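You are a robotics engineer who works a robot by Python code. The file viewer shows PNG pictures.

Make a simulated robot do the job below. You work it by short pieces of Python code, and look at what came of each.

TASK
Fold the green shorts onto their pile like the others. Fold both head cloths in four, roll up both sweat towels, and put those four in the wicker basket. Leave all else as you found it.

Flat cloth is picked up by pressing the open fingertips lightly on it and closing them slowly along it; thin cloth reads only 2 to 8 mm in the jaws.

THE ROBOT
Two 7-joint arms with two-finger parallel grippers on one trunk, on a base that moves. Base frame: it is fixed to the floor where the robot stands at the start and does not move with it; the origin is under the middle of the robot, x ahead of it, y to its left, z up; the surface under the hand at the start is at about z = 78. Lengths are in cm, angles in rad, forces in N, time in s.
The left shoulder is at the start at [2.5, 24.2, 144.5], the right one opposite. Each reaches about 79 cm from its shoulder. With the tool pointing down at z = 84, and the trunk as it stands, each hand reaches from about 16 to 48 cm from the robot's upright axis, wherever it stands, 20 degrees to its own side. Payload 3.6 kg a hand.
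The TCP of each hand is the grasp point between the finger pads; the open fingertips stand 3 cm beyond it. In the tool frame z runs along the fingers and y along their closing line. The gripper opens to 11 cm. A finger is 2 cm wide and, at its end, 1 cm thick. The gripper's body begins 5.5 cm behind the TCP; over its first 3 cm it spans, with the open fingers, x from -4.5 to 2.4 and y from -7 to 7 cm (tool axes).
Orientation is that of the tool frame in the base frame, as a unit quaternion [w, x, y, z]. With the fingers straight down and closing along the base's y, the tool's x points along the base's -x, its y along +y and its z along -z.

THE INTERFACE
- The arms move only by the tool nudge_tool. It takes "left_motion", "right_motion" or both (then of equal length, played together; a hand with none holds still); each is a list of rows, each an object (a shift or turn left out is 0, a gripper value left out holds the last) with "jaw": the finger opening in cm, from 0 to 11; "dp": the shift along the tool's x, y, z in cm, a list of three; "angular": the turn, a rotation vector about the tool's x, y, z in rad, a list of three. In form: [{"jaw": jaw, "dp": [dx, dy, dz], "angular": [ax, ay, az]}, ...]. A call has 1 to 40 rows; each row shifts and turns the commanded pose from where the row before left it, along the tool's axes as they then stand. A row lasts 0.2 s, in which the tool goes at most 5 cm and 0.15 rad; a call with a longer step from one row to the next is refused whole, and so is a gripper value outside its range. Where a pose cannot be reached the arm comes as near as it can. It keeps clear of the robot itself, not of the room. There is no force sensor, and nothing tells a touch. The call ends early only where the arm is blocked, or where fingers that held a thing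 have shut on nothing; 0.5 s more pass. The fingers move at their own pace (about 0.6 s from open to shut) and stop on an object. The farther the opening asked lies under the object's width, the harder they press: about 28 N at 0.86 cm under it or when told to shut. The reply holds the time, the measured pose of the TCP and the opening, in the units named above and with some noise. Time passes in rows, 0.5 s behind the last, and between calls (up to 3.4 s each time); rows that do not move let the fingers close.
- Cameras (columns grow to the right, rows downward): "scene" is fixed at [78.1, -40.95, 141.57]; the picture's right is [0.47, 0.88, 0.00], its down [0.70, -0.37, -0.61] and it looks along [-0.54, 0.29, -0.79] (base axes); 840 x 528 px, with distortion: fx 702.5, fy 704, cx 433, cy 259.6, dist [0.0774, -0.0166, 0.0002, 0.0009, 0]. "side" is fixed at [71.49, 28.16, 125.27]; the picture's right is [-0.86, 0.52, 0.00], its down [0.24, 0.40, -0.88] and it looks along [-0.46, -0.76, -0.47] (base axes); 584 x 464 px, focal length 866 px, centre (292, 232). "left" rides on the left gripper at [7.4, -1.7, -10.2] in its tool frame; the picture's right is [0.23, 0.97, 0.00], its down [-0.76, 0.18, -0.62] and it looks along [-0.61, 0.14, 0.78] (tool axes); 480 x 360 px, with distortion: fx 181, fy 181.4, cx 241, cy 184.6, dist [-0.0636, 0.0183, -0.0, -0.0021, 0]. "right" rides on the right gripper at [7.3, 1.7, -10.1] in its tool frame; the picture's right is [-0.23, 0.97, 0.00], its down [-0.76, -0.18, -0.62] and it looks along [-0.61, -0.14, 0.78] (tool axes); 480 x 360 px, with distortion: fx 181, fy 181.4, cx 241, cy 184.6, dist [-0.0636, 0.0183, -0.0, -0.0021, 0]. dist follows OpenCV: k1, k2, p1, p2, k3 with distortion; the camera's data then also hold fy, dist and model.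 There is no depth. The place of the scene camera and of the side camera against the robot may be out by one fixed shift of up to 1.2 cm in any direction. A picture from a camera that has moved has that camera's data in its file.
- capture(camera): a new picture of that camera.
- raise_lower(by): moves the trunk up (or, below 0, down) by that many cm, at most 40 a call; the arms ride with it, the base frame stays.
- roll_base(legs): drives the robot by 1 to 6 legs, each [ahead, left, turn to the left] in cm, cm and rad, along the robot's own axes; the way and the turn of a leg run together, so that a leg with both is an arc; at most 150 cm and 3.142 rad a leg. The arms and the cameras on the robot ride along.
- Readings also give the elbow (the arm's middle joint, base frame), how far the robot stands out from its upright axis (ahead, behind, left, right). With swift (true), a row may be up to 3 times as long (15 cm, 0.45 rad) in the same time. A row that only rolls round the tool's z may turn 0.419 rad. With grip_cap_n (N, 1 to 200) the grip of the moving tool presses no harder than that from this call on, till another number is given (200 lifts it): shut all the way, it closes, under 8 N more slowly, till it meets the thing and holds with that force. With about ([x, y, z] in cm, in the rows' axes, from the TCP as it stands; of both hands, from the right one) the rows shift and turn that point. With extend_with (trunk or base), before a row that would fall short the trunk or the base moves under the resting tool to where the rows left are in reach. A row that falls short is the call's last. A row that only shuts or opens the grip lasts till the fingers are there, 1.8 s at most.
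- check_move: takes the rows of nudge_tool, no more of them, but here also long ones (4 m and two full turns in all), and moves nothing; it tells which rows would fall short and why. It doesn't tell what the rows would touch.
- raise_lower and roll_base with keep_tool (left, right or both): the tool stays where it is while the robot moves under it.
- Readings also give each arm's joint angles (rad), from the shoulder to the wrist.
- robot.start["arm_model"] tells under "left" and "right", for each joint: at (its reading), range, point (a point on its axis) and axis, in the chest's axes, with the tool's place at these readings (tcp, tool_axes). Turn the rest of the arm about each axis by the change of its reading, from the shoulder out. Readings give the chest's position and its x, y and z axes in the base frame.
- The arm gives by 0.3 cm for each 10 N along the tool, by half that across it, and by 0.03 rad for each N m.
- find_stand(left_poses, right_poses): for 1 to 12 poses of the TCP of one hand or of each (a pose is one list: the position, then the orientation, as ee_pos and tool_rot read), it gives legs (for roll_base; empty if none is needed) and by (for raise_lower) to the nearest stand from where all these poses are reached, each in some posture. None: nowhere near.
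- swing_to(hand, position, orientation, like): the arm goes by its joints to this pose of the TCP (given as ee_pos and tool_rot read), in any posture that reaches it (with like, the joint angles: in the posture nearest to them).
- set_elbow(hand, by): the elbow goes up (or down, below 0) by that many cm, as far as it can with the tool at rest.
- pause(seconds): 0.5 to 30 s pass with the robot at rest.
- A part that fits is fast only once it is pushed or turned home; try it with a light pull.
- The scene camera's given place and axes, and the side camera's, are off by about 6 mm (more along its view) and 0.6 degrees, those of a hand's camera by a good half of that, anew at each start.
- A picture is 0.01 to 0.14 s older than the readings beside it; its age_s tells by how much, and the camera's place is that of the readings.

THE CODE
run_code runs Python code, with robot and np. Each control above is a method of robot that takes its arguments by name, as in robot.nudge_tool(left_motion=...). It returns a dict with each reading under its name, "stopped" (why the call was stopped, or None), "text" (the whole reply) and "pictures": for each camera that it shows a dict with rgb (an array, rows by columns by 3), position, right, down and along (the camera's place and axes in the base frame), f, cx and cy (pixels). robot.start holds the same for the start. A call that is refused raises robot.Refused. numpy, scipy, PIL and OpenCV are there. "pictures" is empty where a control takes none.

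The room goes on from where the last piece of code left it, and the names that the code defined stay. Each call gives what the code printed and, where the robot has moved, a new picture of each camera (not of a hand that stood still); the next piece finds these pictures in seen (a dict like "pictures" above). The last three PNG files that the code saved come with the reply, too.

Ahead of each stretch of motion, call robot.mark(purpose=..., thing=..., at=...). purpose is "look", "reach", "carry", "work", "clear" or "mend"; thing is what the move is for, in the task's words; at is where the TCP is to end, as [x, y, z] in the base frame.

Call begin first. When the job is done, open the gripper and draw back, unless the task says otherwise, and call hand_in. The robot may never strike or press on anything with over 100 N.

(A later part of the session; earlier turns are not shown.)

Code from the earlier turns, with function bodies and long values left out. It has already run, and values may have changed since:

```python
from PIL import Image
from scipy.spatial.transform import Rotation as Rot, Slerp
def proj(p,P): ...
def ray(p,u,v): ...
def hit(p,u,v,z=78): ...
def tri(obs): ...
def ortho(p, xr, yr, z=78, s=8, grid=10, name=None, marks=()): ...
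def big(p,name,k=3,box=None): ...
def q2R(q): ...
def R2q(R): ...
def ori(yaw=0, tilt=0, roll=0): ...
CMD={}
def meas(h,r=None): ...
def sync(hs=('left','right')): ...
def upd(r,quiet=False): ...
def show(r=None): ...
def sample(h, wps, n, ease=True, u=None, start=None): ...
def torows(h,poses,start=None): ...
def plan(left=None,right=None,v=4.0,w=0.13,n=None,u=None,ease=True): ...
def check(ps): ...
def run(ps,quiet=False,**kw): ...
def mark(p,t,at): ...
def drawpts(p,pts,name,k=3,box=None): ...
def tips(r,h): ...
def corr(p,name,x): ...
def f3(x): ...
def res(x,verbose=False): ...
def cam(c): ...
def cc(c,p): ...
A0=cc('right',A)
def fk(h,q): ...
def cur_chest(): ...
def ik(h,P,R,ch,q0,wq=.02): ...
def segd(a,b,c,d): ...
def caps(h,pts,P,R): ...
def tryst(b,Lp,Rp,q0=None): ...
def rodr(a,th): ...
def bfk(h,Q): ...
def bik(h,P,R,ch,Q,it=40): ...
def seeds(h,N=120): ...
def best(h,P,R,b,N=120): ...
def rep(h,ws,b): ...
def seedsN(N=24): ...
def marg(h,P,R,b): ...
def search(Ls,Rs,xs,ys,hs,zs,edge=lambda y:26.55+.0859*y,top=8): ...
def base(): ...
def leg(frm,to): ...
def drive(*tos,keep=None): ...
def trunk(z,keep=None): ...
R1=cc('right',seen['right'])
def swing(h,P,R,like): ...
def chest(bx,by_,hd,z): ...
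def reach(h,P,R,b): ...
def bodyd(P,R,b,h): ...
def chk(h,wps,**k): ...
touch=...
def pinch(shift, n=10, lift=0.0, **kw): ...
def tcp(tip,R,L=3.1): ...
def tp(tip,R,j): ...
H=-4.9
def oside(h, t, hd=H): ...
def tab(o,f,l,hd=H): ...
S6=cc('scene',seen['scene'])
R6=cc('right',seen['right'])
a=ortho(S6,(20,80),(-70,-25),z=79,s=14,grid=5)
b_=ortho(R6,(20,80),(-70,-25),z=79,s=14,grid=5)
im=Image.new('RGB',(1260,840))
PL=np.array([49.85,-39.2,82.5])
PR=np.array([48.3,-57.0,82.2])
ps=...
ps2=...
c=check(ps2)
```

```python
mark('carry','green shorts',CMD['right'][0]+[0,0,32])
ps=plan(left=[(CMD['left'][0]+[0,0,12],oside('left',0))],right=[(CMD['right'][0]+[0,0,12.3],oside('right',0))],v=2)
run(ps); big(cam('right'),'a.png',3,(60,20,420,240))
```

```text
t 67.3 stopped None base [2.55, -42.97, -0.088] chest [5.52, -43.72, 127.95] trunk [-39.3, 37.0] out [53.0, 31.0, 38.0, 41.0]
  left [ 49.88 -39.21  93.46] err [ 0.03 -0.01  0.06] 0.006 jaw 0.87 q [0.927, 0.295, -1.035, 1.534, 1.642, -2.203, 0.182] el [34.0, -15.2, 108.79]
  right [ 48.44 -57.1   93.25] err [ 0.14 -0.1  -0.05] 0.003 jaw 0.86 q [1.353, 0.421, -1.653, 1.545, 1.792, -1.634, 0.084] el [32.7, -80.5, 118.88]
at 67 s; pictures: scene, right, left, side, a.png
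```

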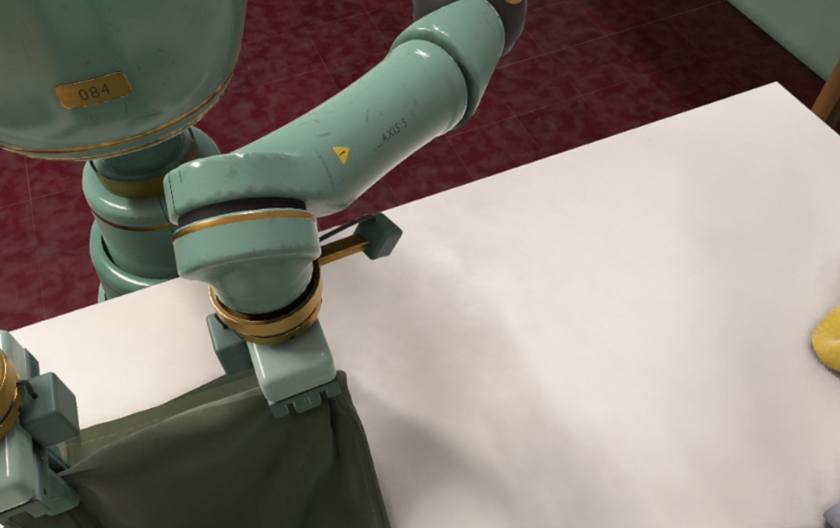

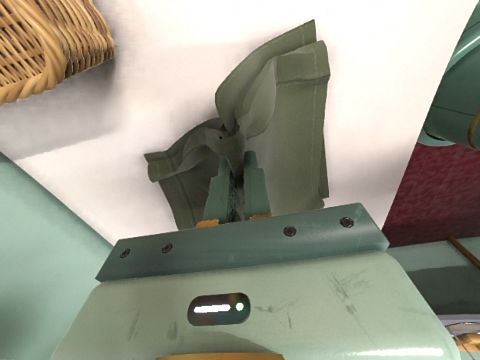

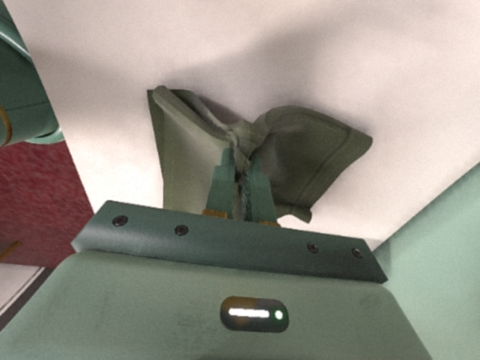

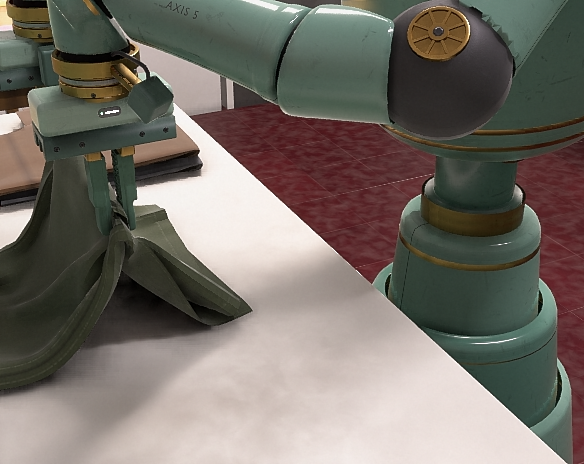

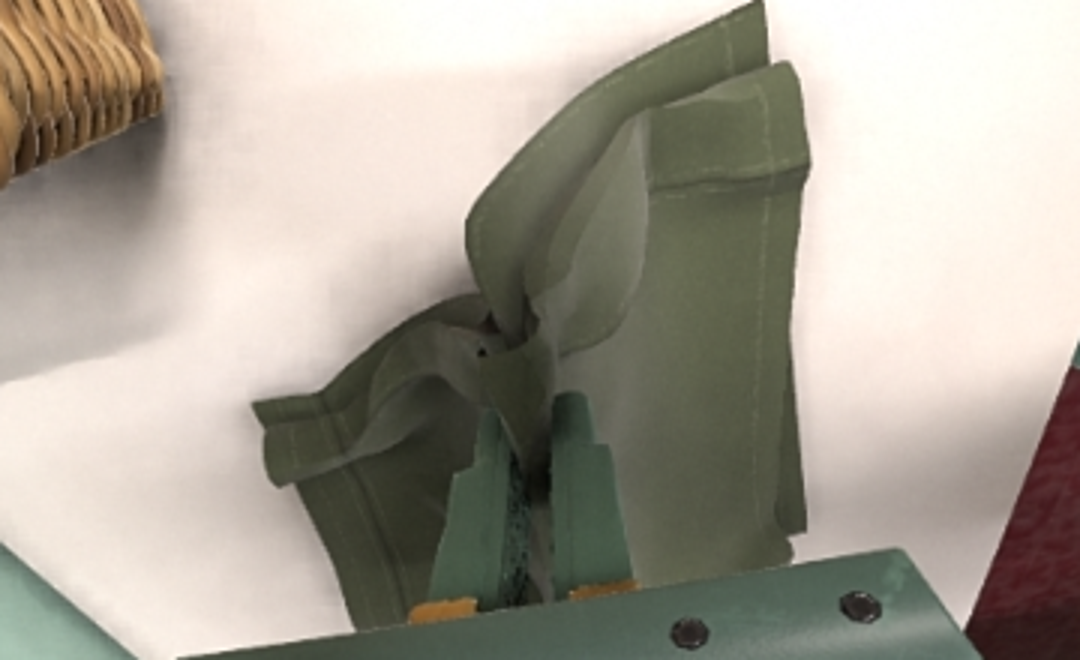

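```python
mark('carry','green shorts',[45,-86,111.5])
ps=plan(left=[(CMD['left'][0]+[-.3,0,10],oside('left',4)),(np.r_[tab(PL,-1.5,0),111.7],oside('left',15))],right=[(CMD['right'][0]+[-.3,0,10],oside('right',4)),(np.r_[tab(PR,-1.5,0),111.4],oside('right',15))],v=2.5)
c=check(ps)
if 'every' in c['text']: run(ps)
```

```text
every row is in reach
t 69.9 stopped None base [2.55, -42.97, -0.088] chest [5.52, -43.73, 128.04] trunk [-39.3, 37.0] out [49.0, 31.0, 42.0, 44.0]
  left [ 48.4  -39.08 111.73] err [ 0.04 -0.01  0.03] 0.005 jaw 0.85 q [1.347, 0.428, -1.15, 1.934, 2.056, -2.407, 0.672] el [38.79, -11.8, 120.3]
  right [ 46.96 -57.01 111.4 ] err [ 0.15 -0.14  0.  ] 0.008 jaw 0.85 q [1.738, 0.538, -1.614, 1.953, 1.96, -1.819, 0.431] el [32.29, -83.79, 130.39]
at 70 s; pictures: scene, right, left, side
```

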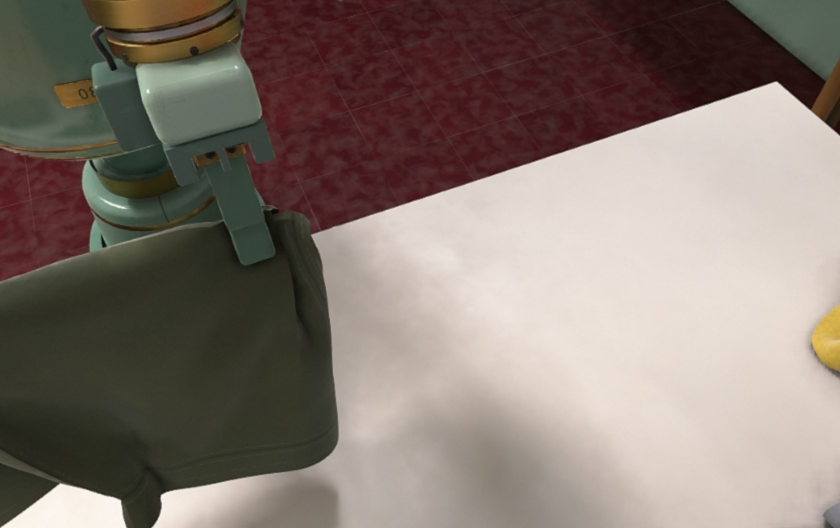

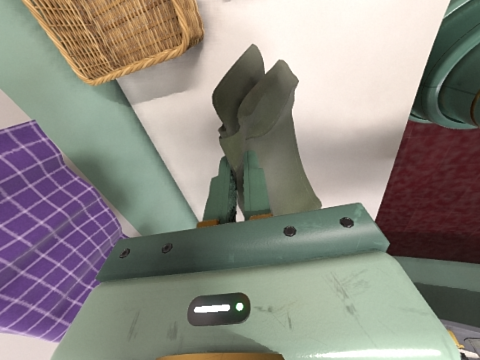

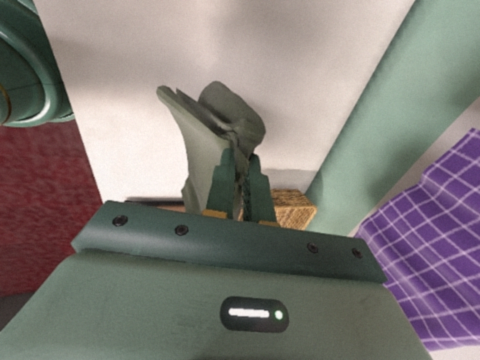

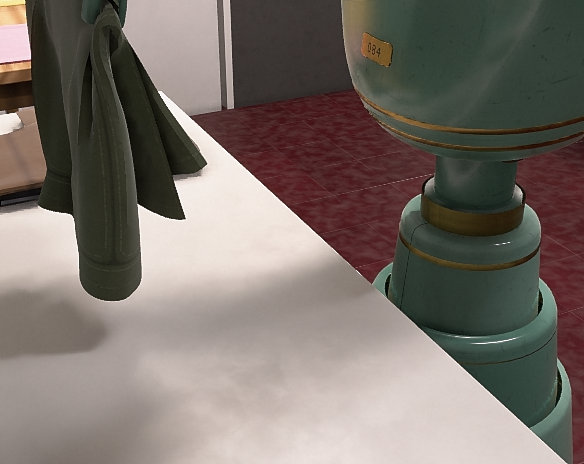

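```python
S7=cc('side',seen['side']); L7=cc('left',seen['left']); R7=cc('right',seen['right']); C7=cc('scene',seen['scene'])
big(S7,'a.png',3,(0,0,280,330)); big(L7,'b.png',5,(130,60,330,230)); big(R7,'c.png',5,(170,20,370,230))
```

```text
at 70 s; pictures: a.png, b.png, c.png
```

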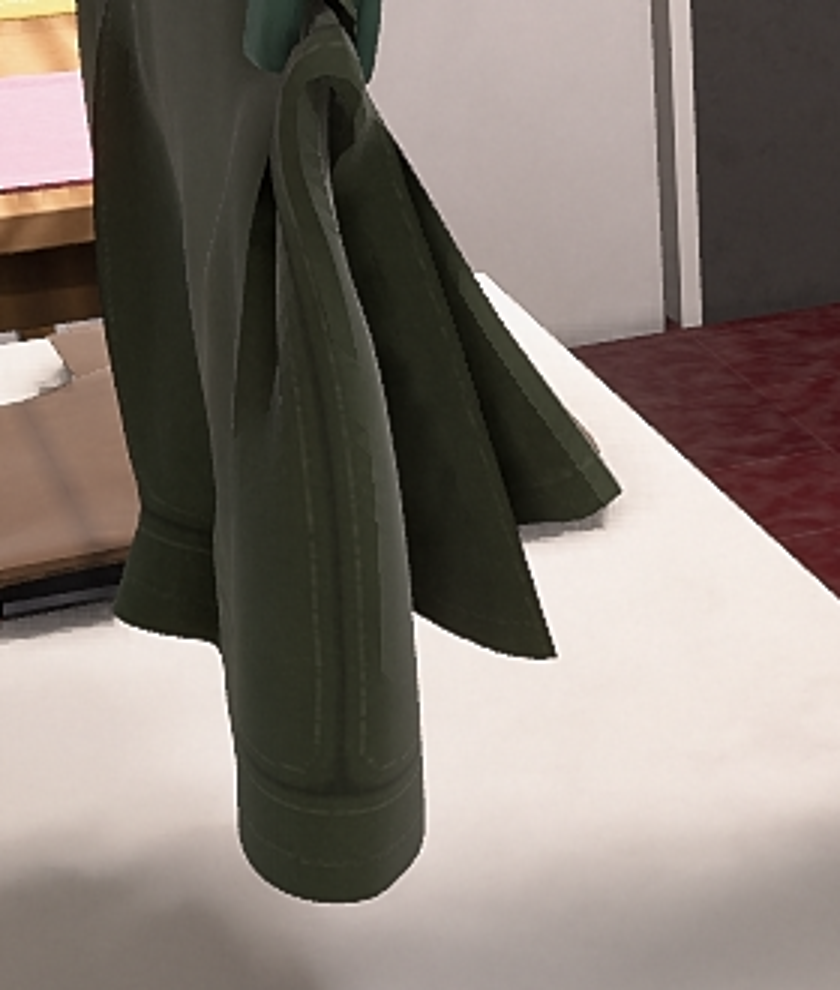

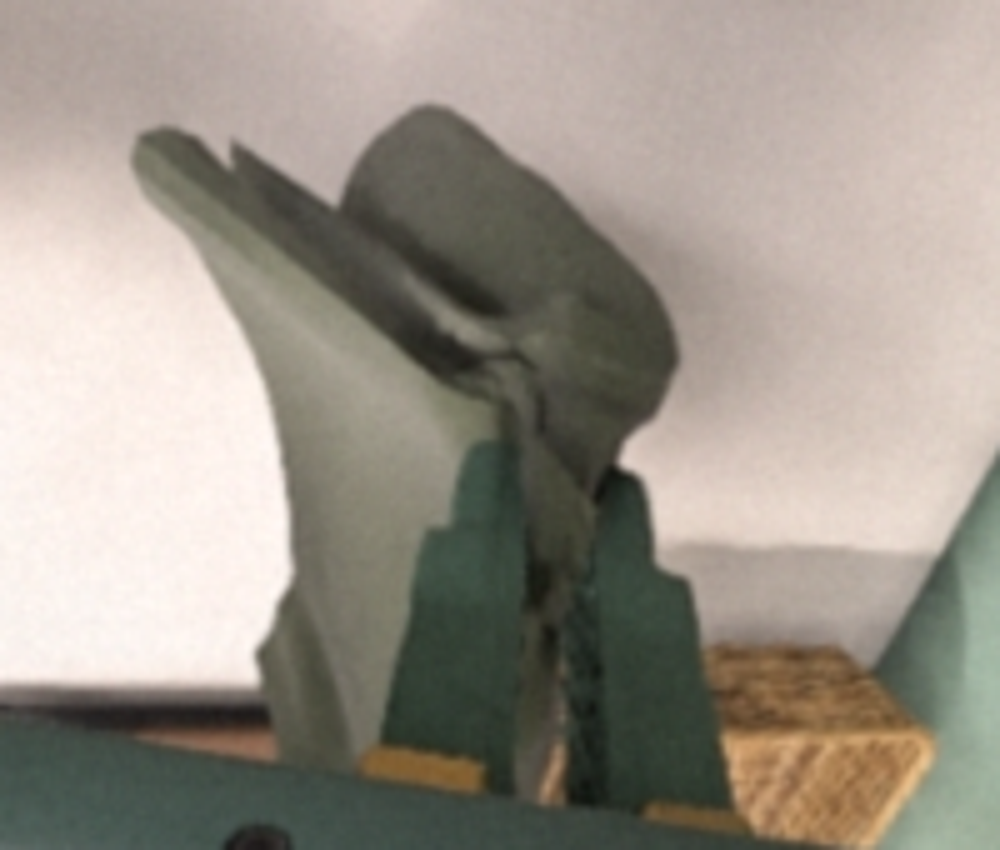

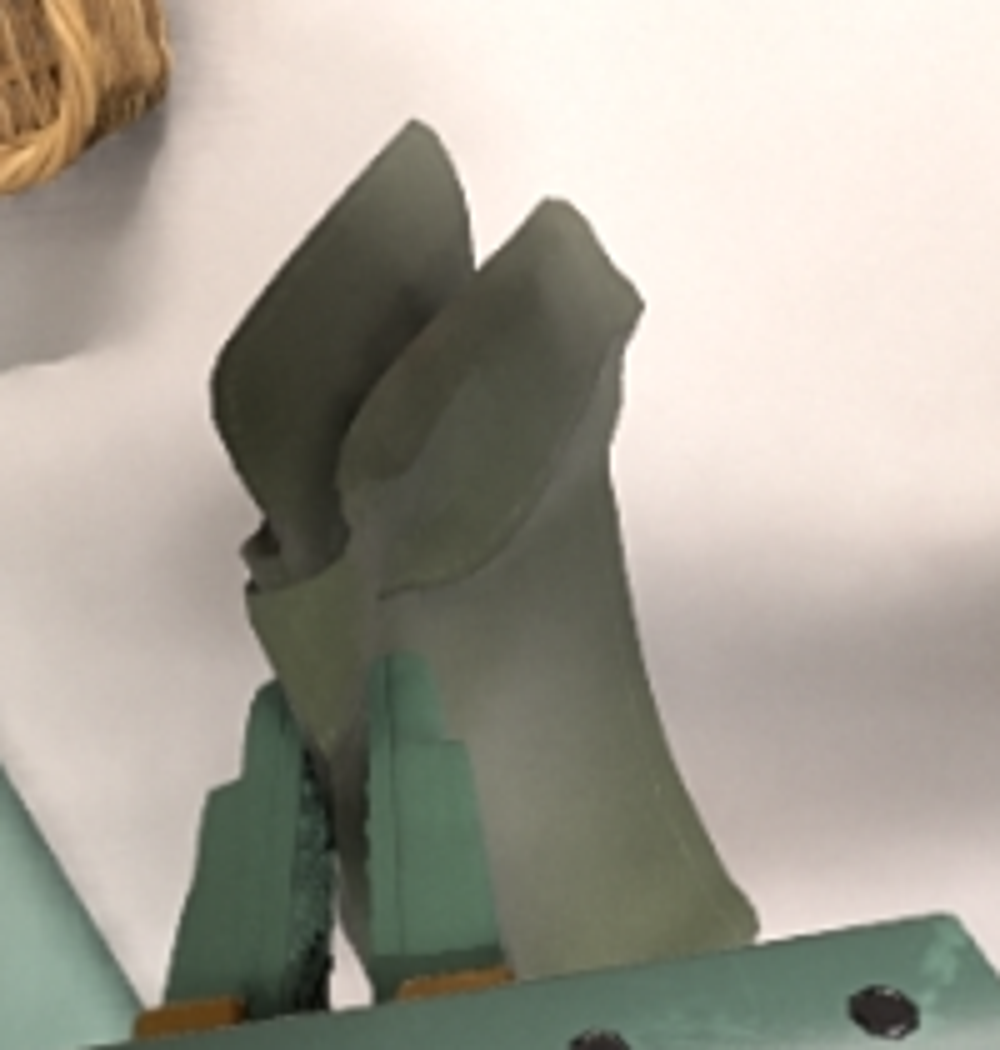

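```python
def cp(box,k,u,v): return (box[0]+u/k-.5,box[1]+v/k-.5)
bs,bl,br=(0,0),(130,60),(170,20)
print('outer leg inner corner',tri([(S7,*cp(bs,3,622,490)),(L7,*cp(bl,5,150,135)),(R7,*cp(br,5,755,925))]))
print('inner leg inner corner',tri([(S7,*cp(bs,3,556,657)),(L7,*cp(bl,5,235,140))]))
print('waist centre fold',tri([(S7,*cp(bs,3,345,890)),(C7,336,440)]))
print('waist side corner',tri([(S7,*cp(bs,3,113,615)),(C7,140,527)]))
print('outer leg outer corner',tri([(R7,*cp(br,5,643,305)),(L7,*cp(bl,5,258,652))]))
for z in (88,89,90,91): print(z,hit(R7,*cp(br,5,415,120),z),hit(R7,*cp(br,5,552,198),z))
# basket rim, near-left corner and far-left corner
print('rim NL',tri([(A0,f3(1195),f3(160)),(R7,190,38)]),'rim FL',tri([(A0,f3(1378),f3(292)),(R7,88,82)]))
```

```text
outer leg inner corner (array([ 41.61405824, -37.18146918,  95.06088059]), [np.float64(0.33150257646750353), np.float64(0.44678592256504707), np.float64(0.2584862081111391)])
inner leg inner corner (array([ 43.68062464, -38.10546403,  89.91717334]), [np.float64(0.22814183542763875), np.float64(0.22814183542763003)])
waist centre fold (array([ 51.28082353, -37.81864722,  83.89214364]), [np.float64(0.3923197746132292), np.float64(0.39231977461321305)])
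waist side corner (array([ 52.73413026, -53.52025184,  87.32588569]), [np.float64(0.2556268933258629), np.float64(0.2556268933258726)])
outer leg outer corner (array([ 43.09051527, -58.69346819,  90.24807306]), [np.float64(0.2718213966333109), np.float64(0.27182139663331334)])
88 [ 48.52039686 -65.02588235  88.        ] [ 45.04803965 -61.88603421  88.        ]
89 [ 48.31416875 -65.01122278  89.        ] [ 44.94725615 -61.96672199  89.        ]
90 [ 48.10794063 -64.99656321  90.        ] [ 44.84647265 -62.04740977  90.        ]
91 [ 47.90171252 -64.98190364  91.        ] [ 44.74568915 -62.12809756  91.        ]
rim NL (array([ 55.72920584, -67.7728281 ,  92.43085245]), [np.float64(0.5310101468659587), np.float64(0.531010146865949)]) rim FL (array([ 85.76416363, -70.44001856,  86.93199563]), [np.float64(0.08706221749290591), np.float64(0.08706221749293326)])
at 70 s; pictures: none, as the robot has not moved
```

```python
print('rim FL',tri([(A0,f3(1378),f3(292)),(R7,88,82),(L7,*cp(bl,5,930,742))]))
print('bottom FL',hit(L7,*cp(bl,5,840,650),77.8))
ims=[]
for z in (88,90,92):
    ims.append([ortho(p,(50,90),(-112,-62),z=z,s=8,grid=5) for p in (A0,R7,R6)])
im=Image.new('RGB',(1200,960))
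for i,row in enumerate(ims):
    for j,x in enumerate(row): im.paste(x,(400*j,320*i))
im.save('o1.png')
for u,v in [(332,0),(362,0),(385,58),(394,32),(312,40),(362,133)]:
    d=ray(R1,u,v); print((u,v),np.round(R1['position'],1),np.round(d,3),[np.round(hit(R1,u,v,z)[:2],1) for z in (0,30,60)])
```

```text
rim FL (array([ 83.93776891, -70.27213761,  88.79170921]), [np.float64(0.8301468916215728), np.float64(0.36274260552519993), np.float64(1.1829868434527835)])
bottom FL [ 85.15640351 -73.19984809  77.8       ]
(332, 0) [ -8.2 -63.8 116. ] [ 0.289 -0.409 -0.865] [array([  30.6, -118.7]), array([  20.6, -104.5]), array([ 10.6, -90.3])]
(362, 0) [ -8.2 -63.8 116. ] [ 0.376 -0.435 -0.818] [array([  45.2, -125.5]), array([  31.4, -109.5]), array([ 17.6, -93.6])]
(385, 58) [ -8.2 -63.8 116. ] [ 0.428 -0.595 -0.68 ] [array([  64.9, -165.3]), array([  46., -139.]), array([  27.1, -112.8])]
(394, 32) [ -8.2 -63.8 116. ] [ 0.456 -0.531 -0.714] [array([  65.9, -150. ]), array([  46.7, -127.7]), array([  27.6, -105.4])]
(312, 40) [ -8.2 -63.8 116. ] [ 0.201 -0.501 -0.842] [array([  19.6, -132.8]), array([  12.4, -115. ]), array([  5.2, -97.1])]
(362, 133) [ -8.2 -63.8 116. ] [ 0.31  -0.8   -0.514] [array([  61.8, -244.3]), array([  43.7, -197.6]), array([  25.6, -151. ])]
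at 70 s; pictures: o1.png
```

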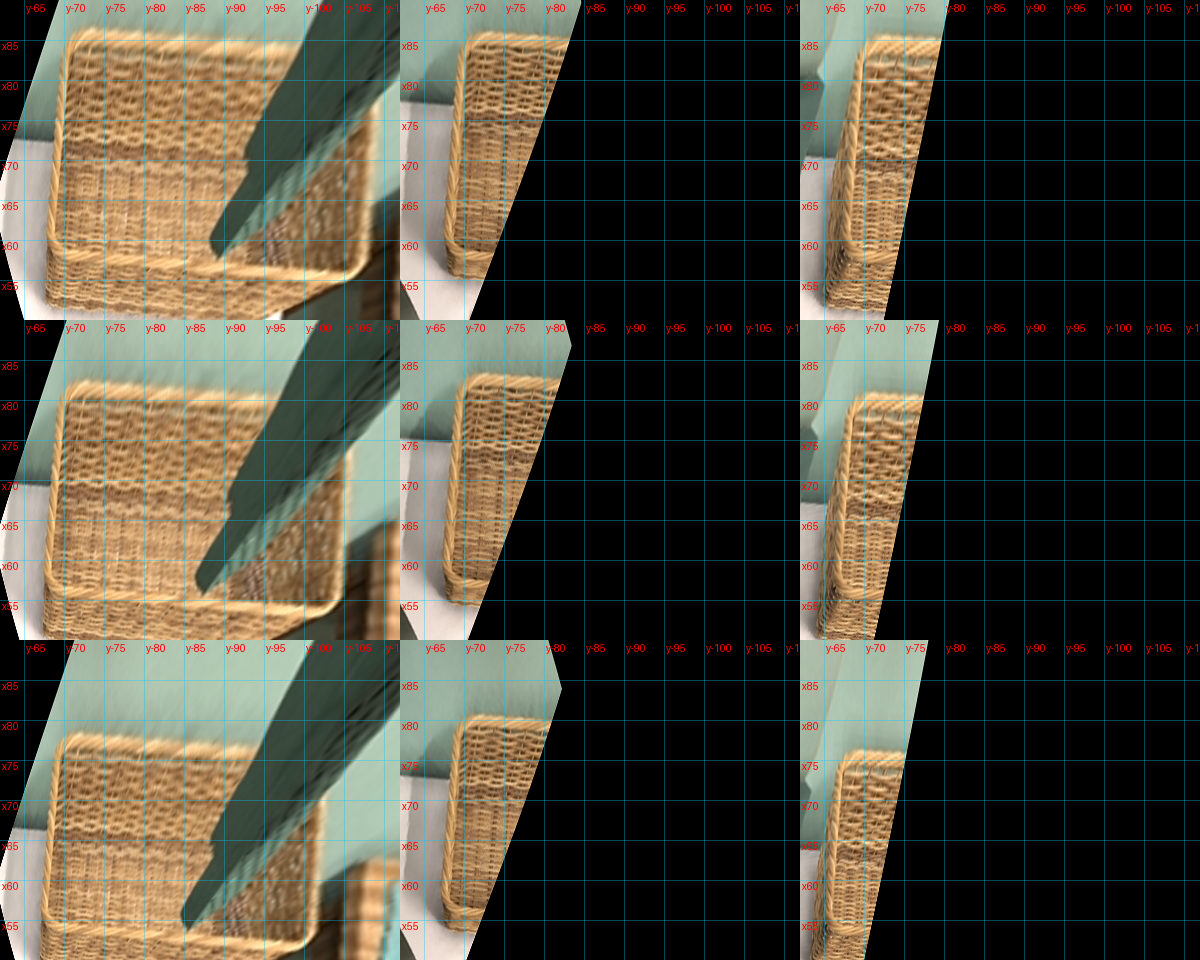

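```python
O=[25.8,-72.2]
def fl(P,o=O,hd=H):
    c,s_=np.cos(np.radians(hd)),np.sin(np.radians(hd)); d=np.array(P[:2])-o; return np.round([c*d[0]+s_*d[1],-s_*d[0]+c*d[1]],2)
print(fl(base()),fl(CMD['left'][0]),fl(CMD['right'][0]))
dl=-3.7-fl(CMD['left'][0])[1]; lb=fl(base())[1]+dl
mark('carry','green shorts',np.r_[tab(O,15.5,-21.5),111.4])
drive((*tab(O,-29.5,lb),H))
print(fl(base()),fl(CMD['left'][0]),fl(CMD['right'][0]))
LL={'left':-3.7,'right':-21.55}
def lay(pts,j=None): return {h:[(tcp(np.r_[tab(O,f,LL[h]),z+(.15 if h=='left' else -.15)],oside(h,t)),oside(h,t),j) for f,z,t in pts] for h in LL}
ps=plan(**lay([(21,113.5,22),(29,116,32),(37,113,40),(37.5,103.5,45)]),v=3); print(len(ps['left'])); c=check(ps)
```

```text
[-25.66  27.14] [19.64 34.93] [19.62 17.07]
t 73.3 stopped None base [-4.44, -82.32, -0.085] chest [-1.63, -82.39, 128.03] trunk [-39.4, 36.9] out [49.0, 31.0, 42.0, 44.0]
  left [ 41.24 -77.65 111.7 ] err [0. 0. 0.] 0.0 jaw 0.85 q [1.344, 0.428, -1.15, 1.939, 2.046, -2.407, 0.674] el [31.59, -50.31, 120.31]
  right [ 39.81 -95.58 111.33] err [0. 0. 0.] 0.0 jaw 0.85 q [1.738, 0.538, -1.616, 1.955, 1.958, -1.819, 0.431] el [25.2, -122.41, 130.4]
[-29.27 -12.67] [15.85 -4.11] [ 15.96 -22.1 ]
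16
every row is in reach
at 74 s; pictures: scene, right, left, side
```

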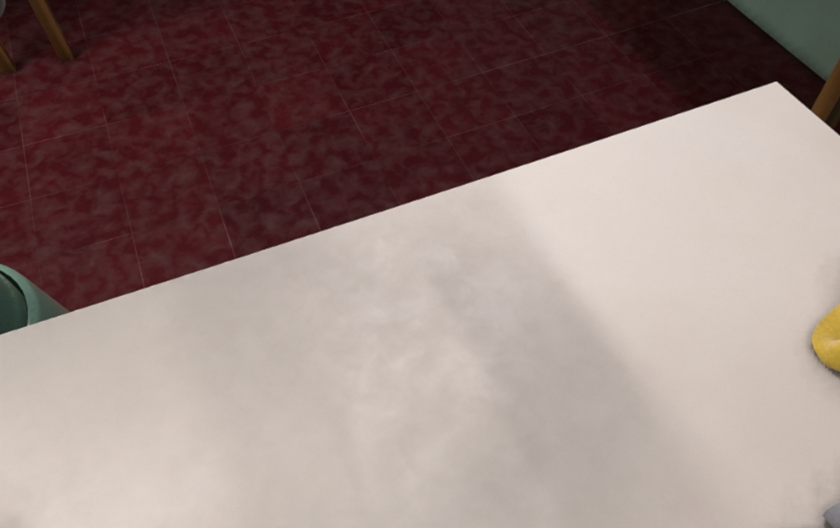

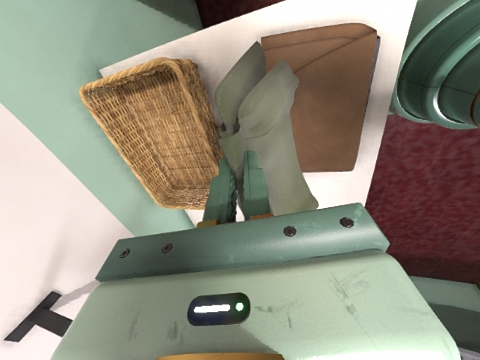

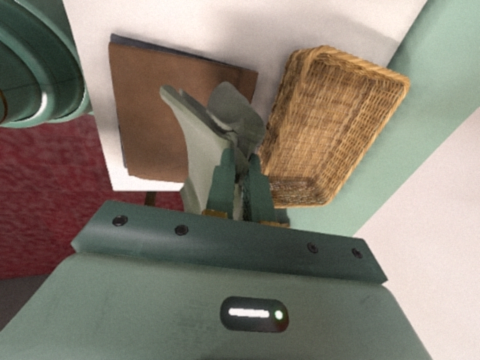

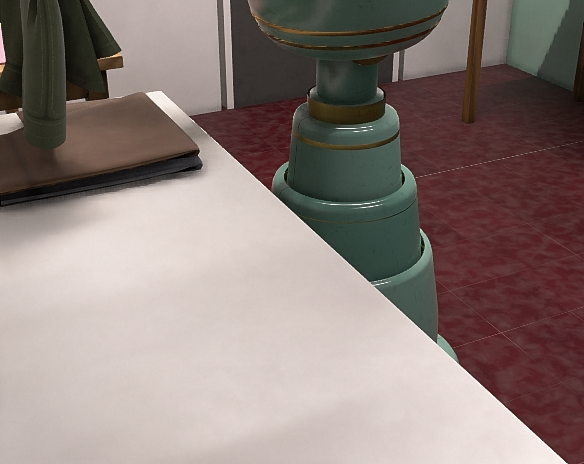

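```python
L8=cc('left',seen['left']); R8=cc('right',seen['right'])
a=ortho(L8,(15,90),(-112,-62),z=80.3,s=10,grid=5,marks=[O,(52.6,-74.3),(23.3,-99.7)]); b_=ortho(R8,(15,90),(-112,-62),z=80.3,s=10,grid=5,marks=[O,(52.6,-74.3),(23.3,-99.7)]); c_=ortho(R8,(15,90),(-112,-62),z=88.3,s=10,grid=5)
im=Image.new('RGB',(1500,750)); im.paste(a,(0,0)); im.paste(b_,(500,0)); im.paste(c_,(1000,0)); im.save('o1.png')
```

```text
at 74 s; pictures: o1.png
```

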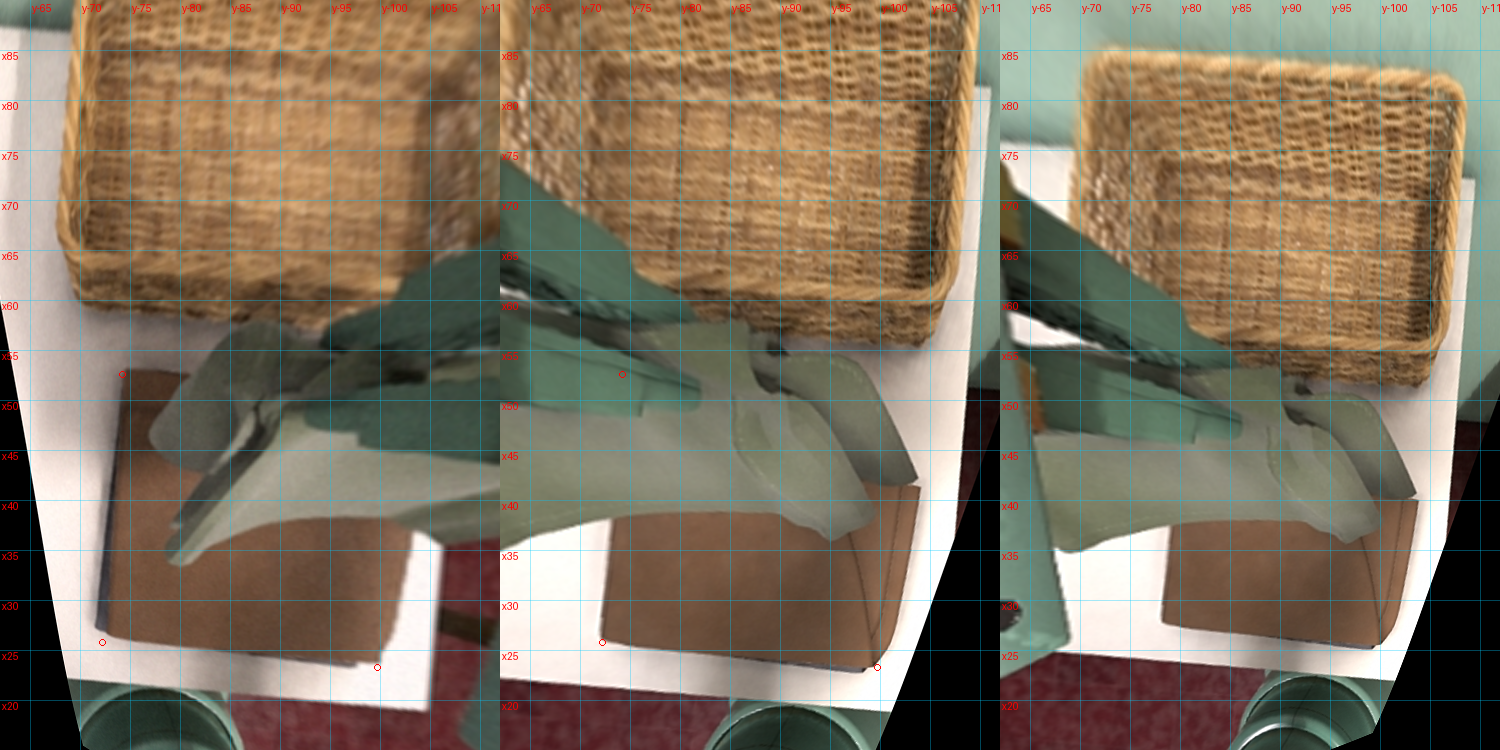

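```python
LL={'left':-4.0,'right':-21.9}
W=lay([(21,113.5,22),(29,116,32),(37,113,40),(37.5,103.5,45)])
mark('carry','green shorts',W['right'][-1][0])
ps=plan(**W,v=2.5); run(ps)
big(cam('left'),'a.png',3,(60,20,420,240)); big(cam('right'),'b.png',3,(60,20,420,240))
```

```text
t 78.7 stopped None base [-4.44, -82.29, -0.085] chest [-1.58, -82.29, 127.97] trunk [-39.4, 36.9] out [68.0, 31.0, 37.0, 39.0]
  left [ 60.57 -79.19 105.9 ] err [-0.07  0.01  0.06] 0.004 jaw 0.81 q [1.119, 0.25, -1.021, 1.401, 0.834, -1.604, -0.176] el [30.11, -55.42, 113.58]
  right [ 59.08 -97.01 105.6 ] err [-0.03  0.03  0.06] 0.004 jaw 0.82 q [1.461, 0.375, -1.569, 1.419, 1.047, -1.354, 0.066] el [26.98, -117.7, 122.21]
at 79 s; pictures: scene, right, left, side, a.png, b.png
```

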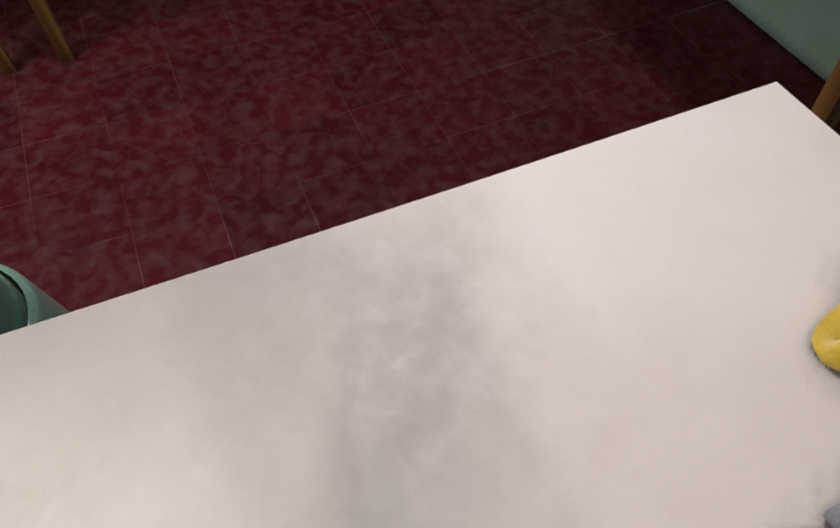

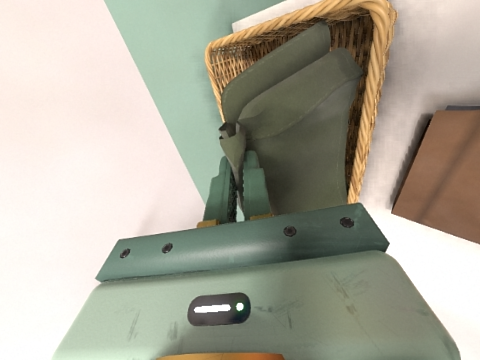

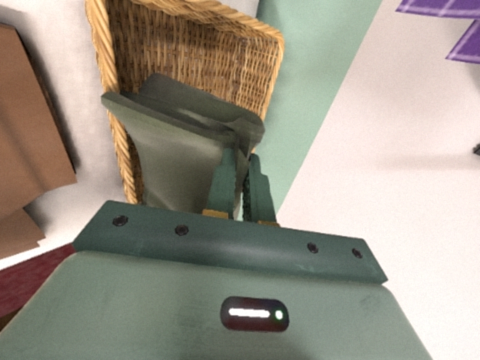

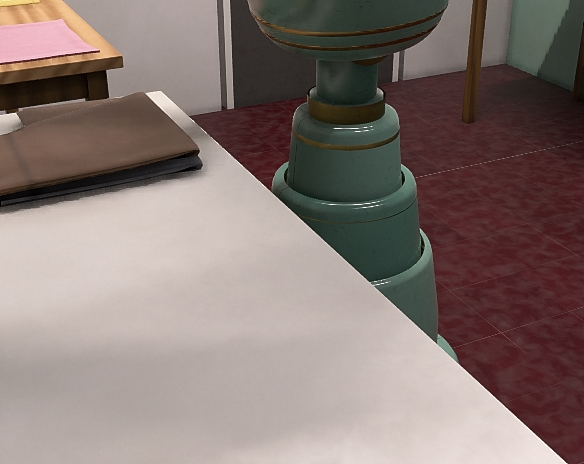

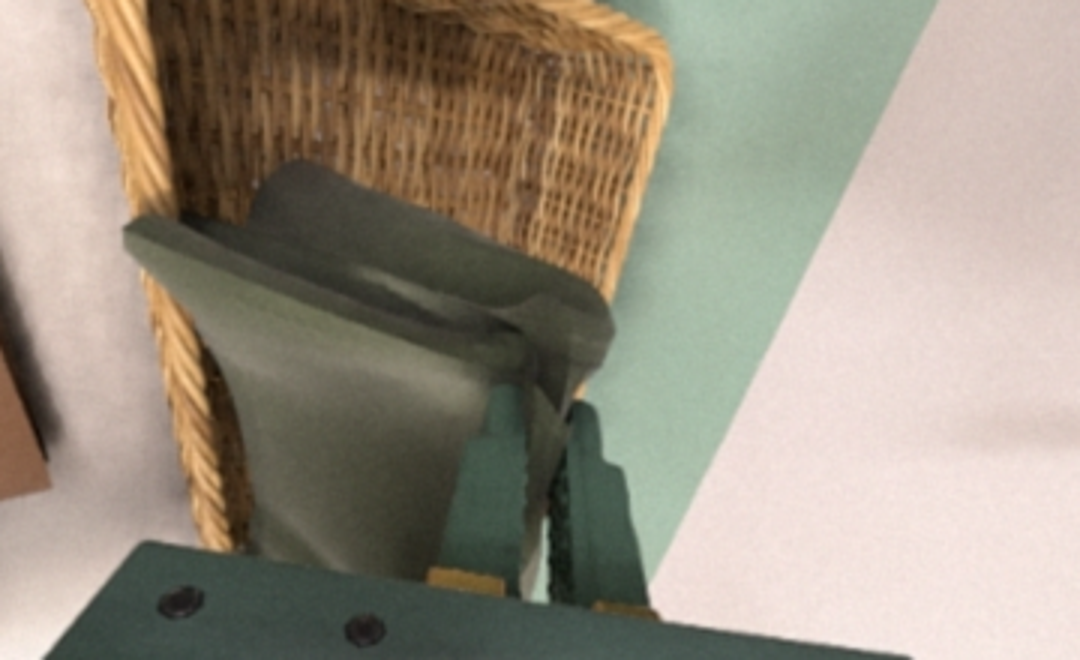

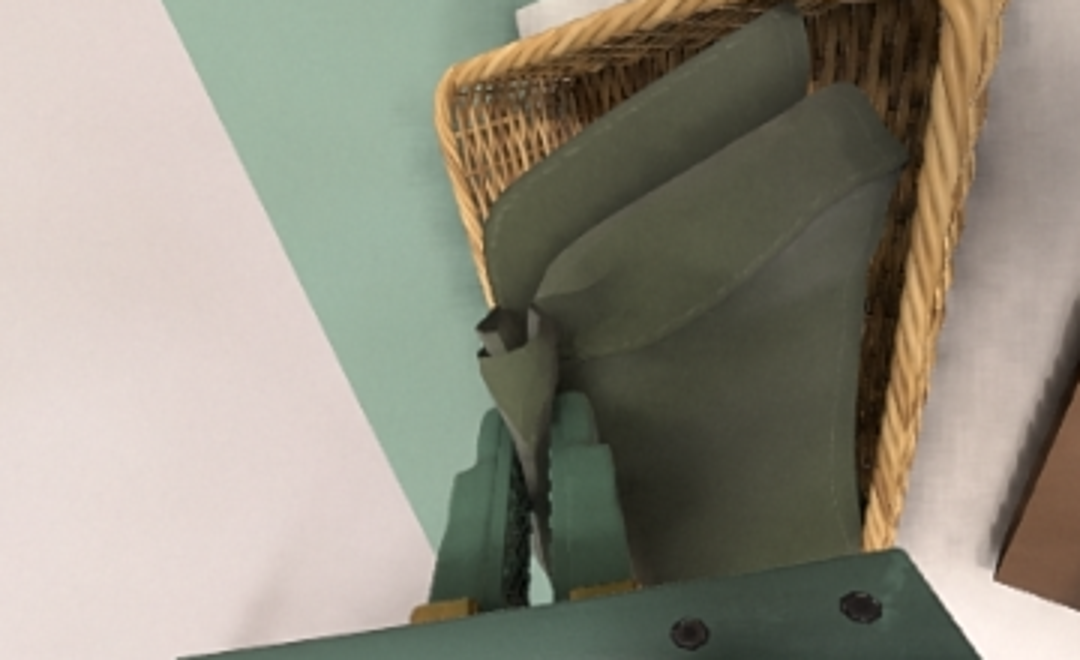

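```python
mark('carry','green shorts',np.r_[tab(O,1,-21.9),84.6])
ps=plan(**lay([(35,101.5,46),(32,100.5,46)]),v=2); run(ps,quiet=True)
drive((*tab(O,-40.5,fl(base())[1]),H))
print(fl(CMD['left'][0]),fl(CMD['right'][0]))
big(cam('left'),'a.png',3,(60,20,420,240)); big(cam('right'),'b.png',3,(60,20,420,240))
ps=plan(**lay([(14.6,95.5,47),(9,92,48),(5,87.5,49),(3.3,82.8,50),(-1.5,86,50)]),v=2); c=check(ps)
```

```text
t 82.6 stopped None base [-16.19, -81.53, -0.088] chest [-12.81, -81.35, 128.04] trunk [-39.4, 36.9] out [62.0, 29.0, 39.0, 42.0]
  left [ 43.85 -77.84 102.8 ] err [0. 0. 0.] 0.0 jaw 0.81 q [0.976, 0.328, -1.044, 1.648, 0.768, -1.696, -0.038] el [16.31, -51.89, 110.2]
  right [ 42.27 -95.69 102.54] err [0. 0. 0.] 0.0 jaw 0.82 q [1.393, 0.456, -1.616, 1.663, 0.951, -1.468, 0.279] el [14.21, -119.1, 120.38]
[18.47 -4.08] [ 18.42 -22.  ]
every row is in reach
at 84 s; pictures: scene, right, left, side, a.png, b.png
```

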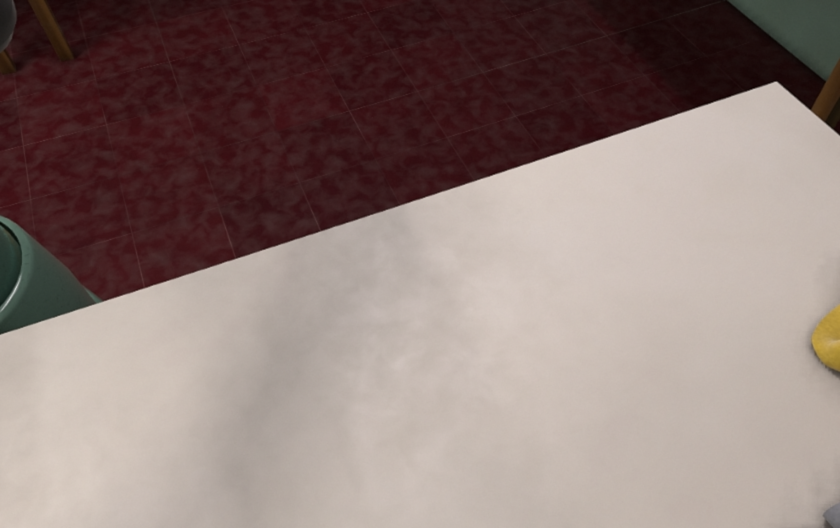

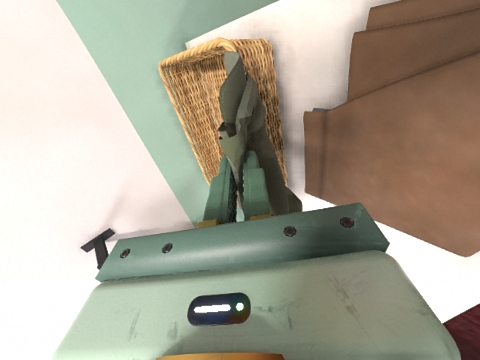

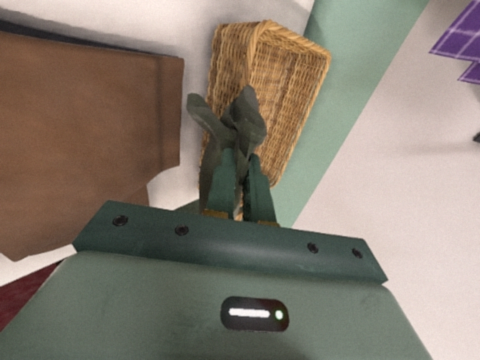

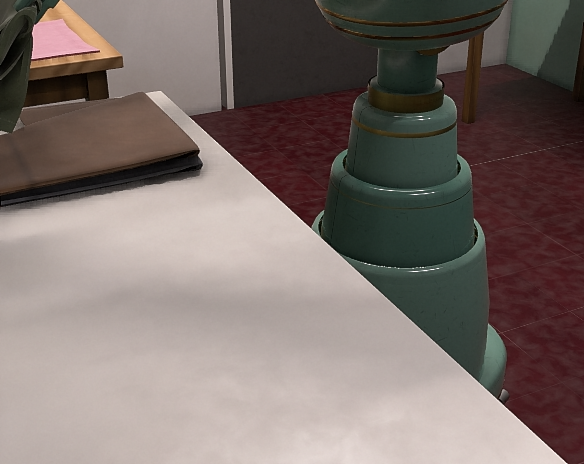

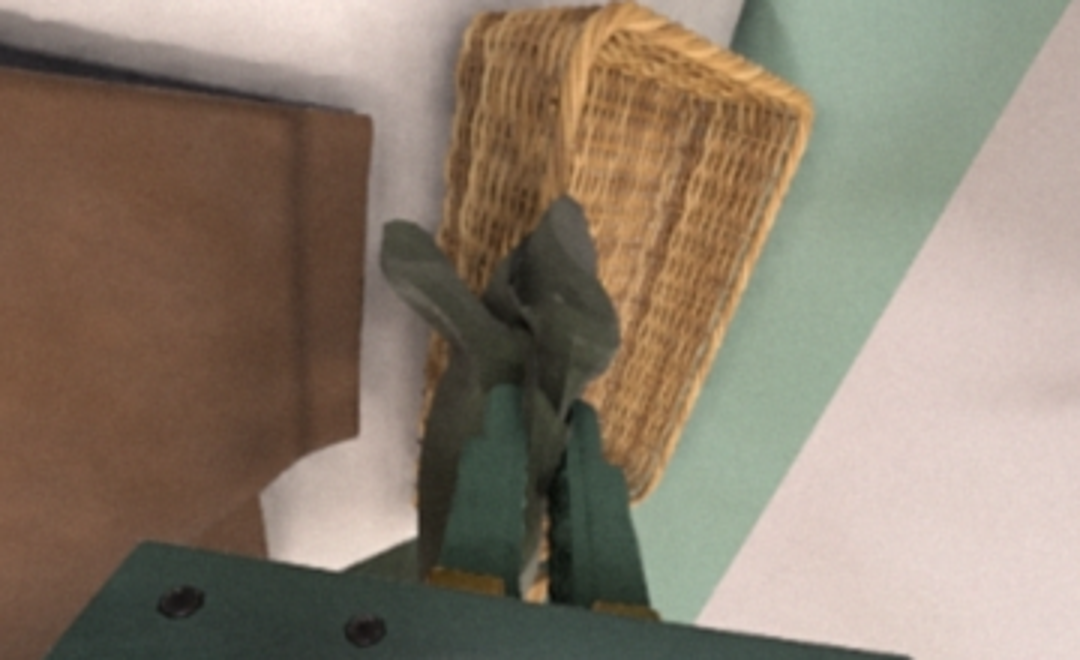

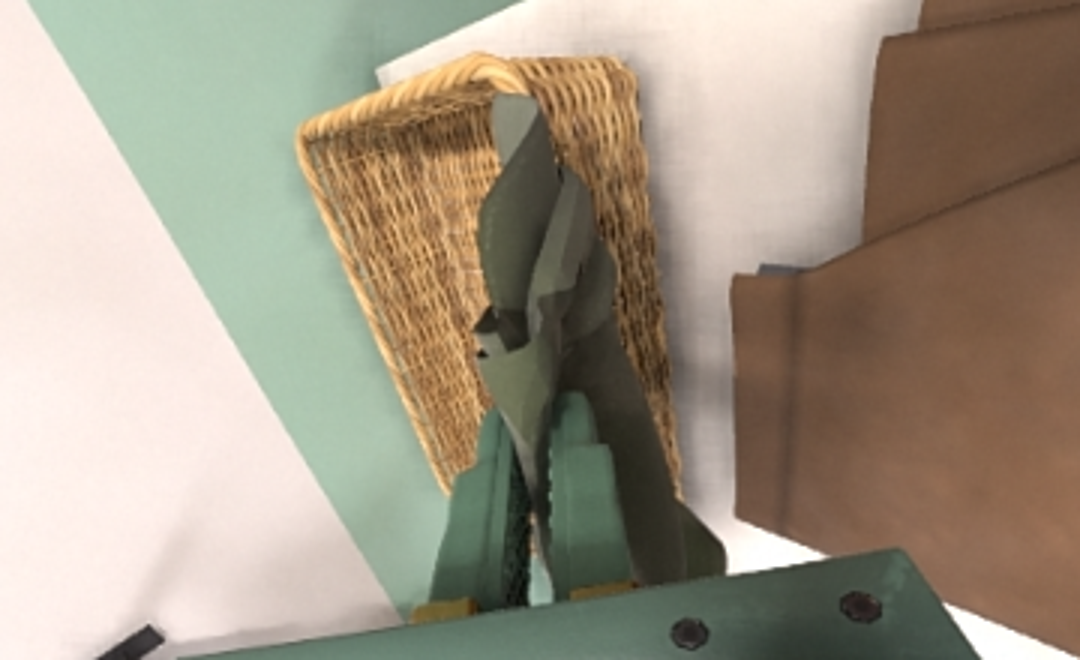

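```python
ps=plan(**lay([(17,95.5,47),(12,92.8,48),(8,90,48)]),v=1.8); run(ps)
big(cam('left'),'a.png',3,(60,0,420,240)); big(cam('right'),'b.png',3,(60,0,420,240)); big(cam('side'),'c.png',4,(0,0,240,220))
```

```text
t 86.7 stopped None base [-16.18, -81.53, -0.088] chest [-12.88, -81.36, 128.0] trunk [-39.4, 36.9] out [50.0, 29.0, 42.0, 43.0]
  left [ 31.16 -76.7   92.18] err [ 0.03 -0.03 -0.04] 0.005 jaw 0.81 q [0.641, 0.449, -1.211, 1.929, 0.407, -1.703, 0.208] el [8.5, -47.79, 103.62]
  right [ 29.56 -94.46  91.92] err [-0.04  0.05 -0.  ] 0.004 jaw 0.82 q [1.091, 0.515, -1.742, 1.939, 0.602, -1.689, 0.646] el [9.72, -120.48, 112.3]
at 87 s; pictures: scene, right, left, side, a.png, b.png, c.png
```

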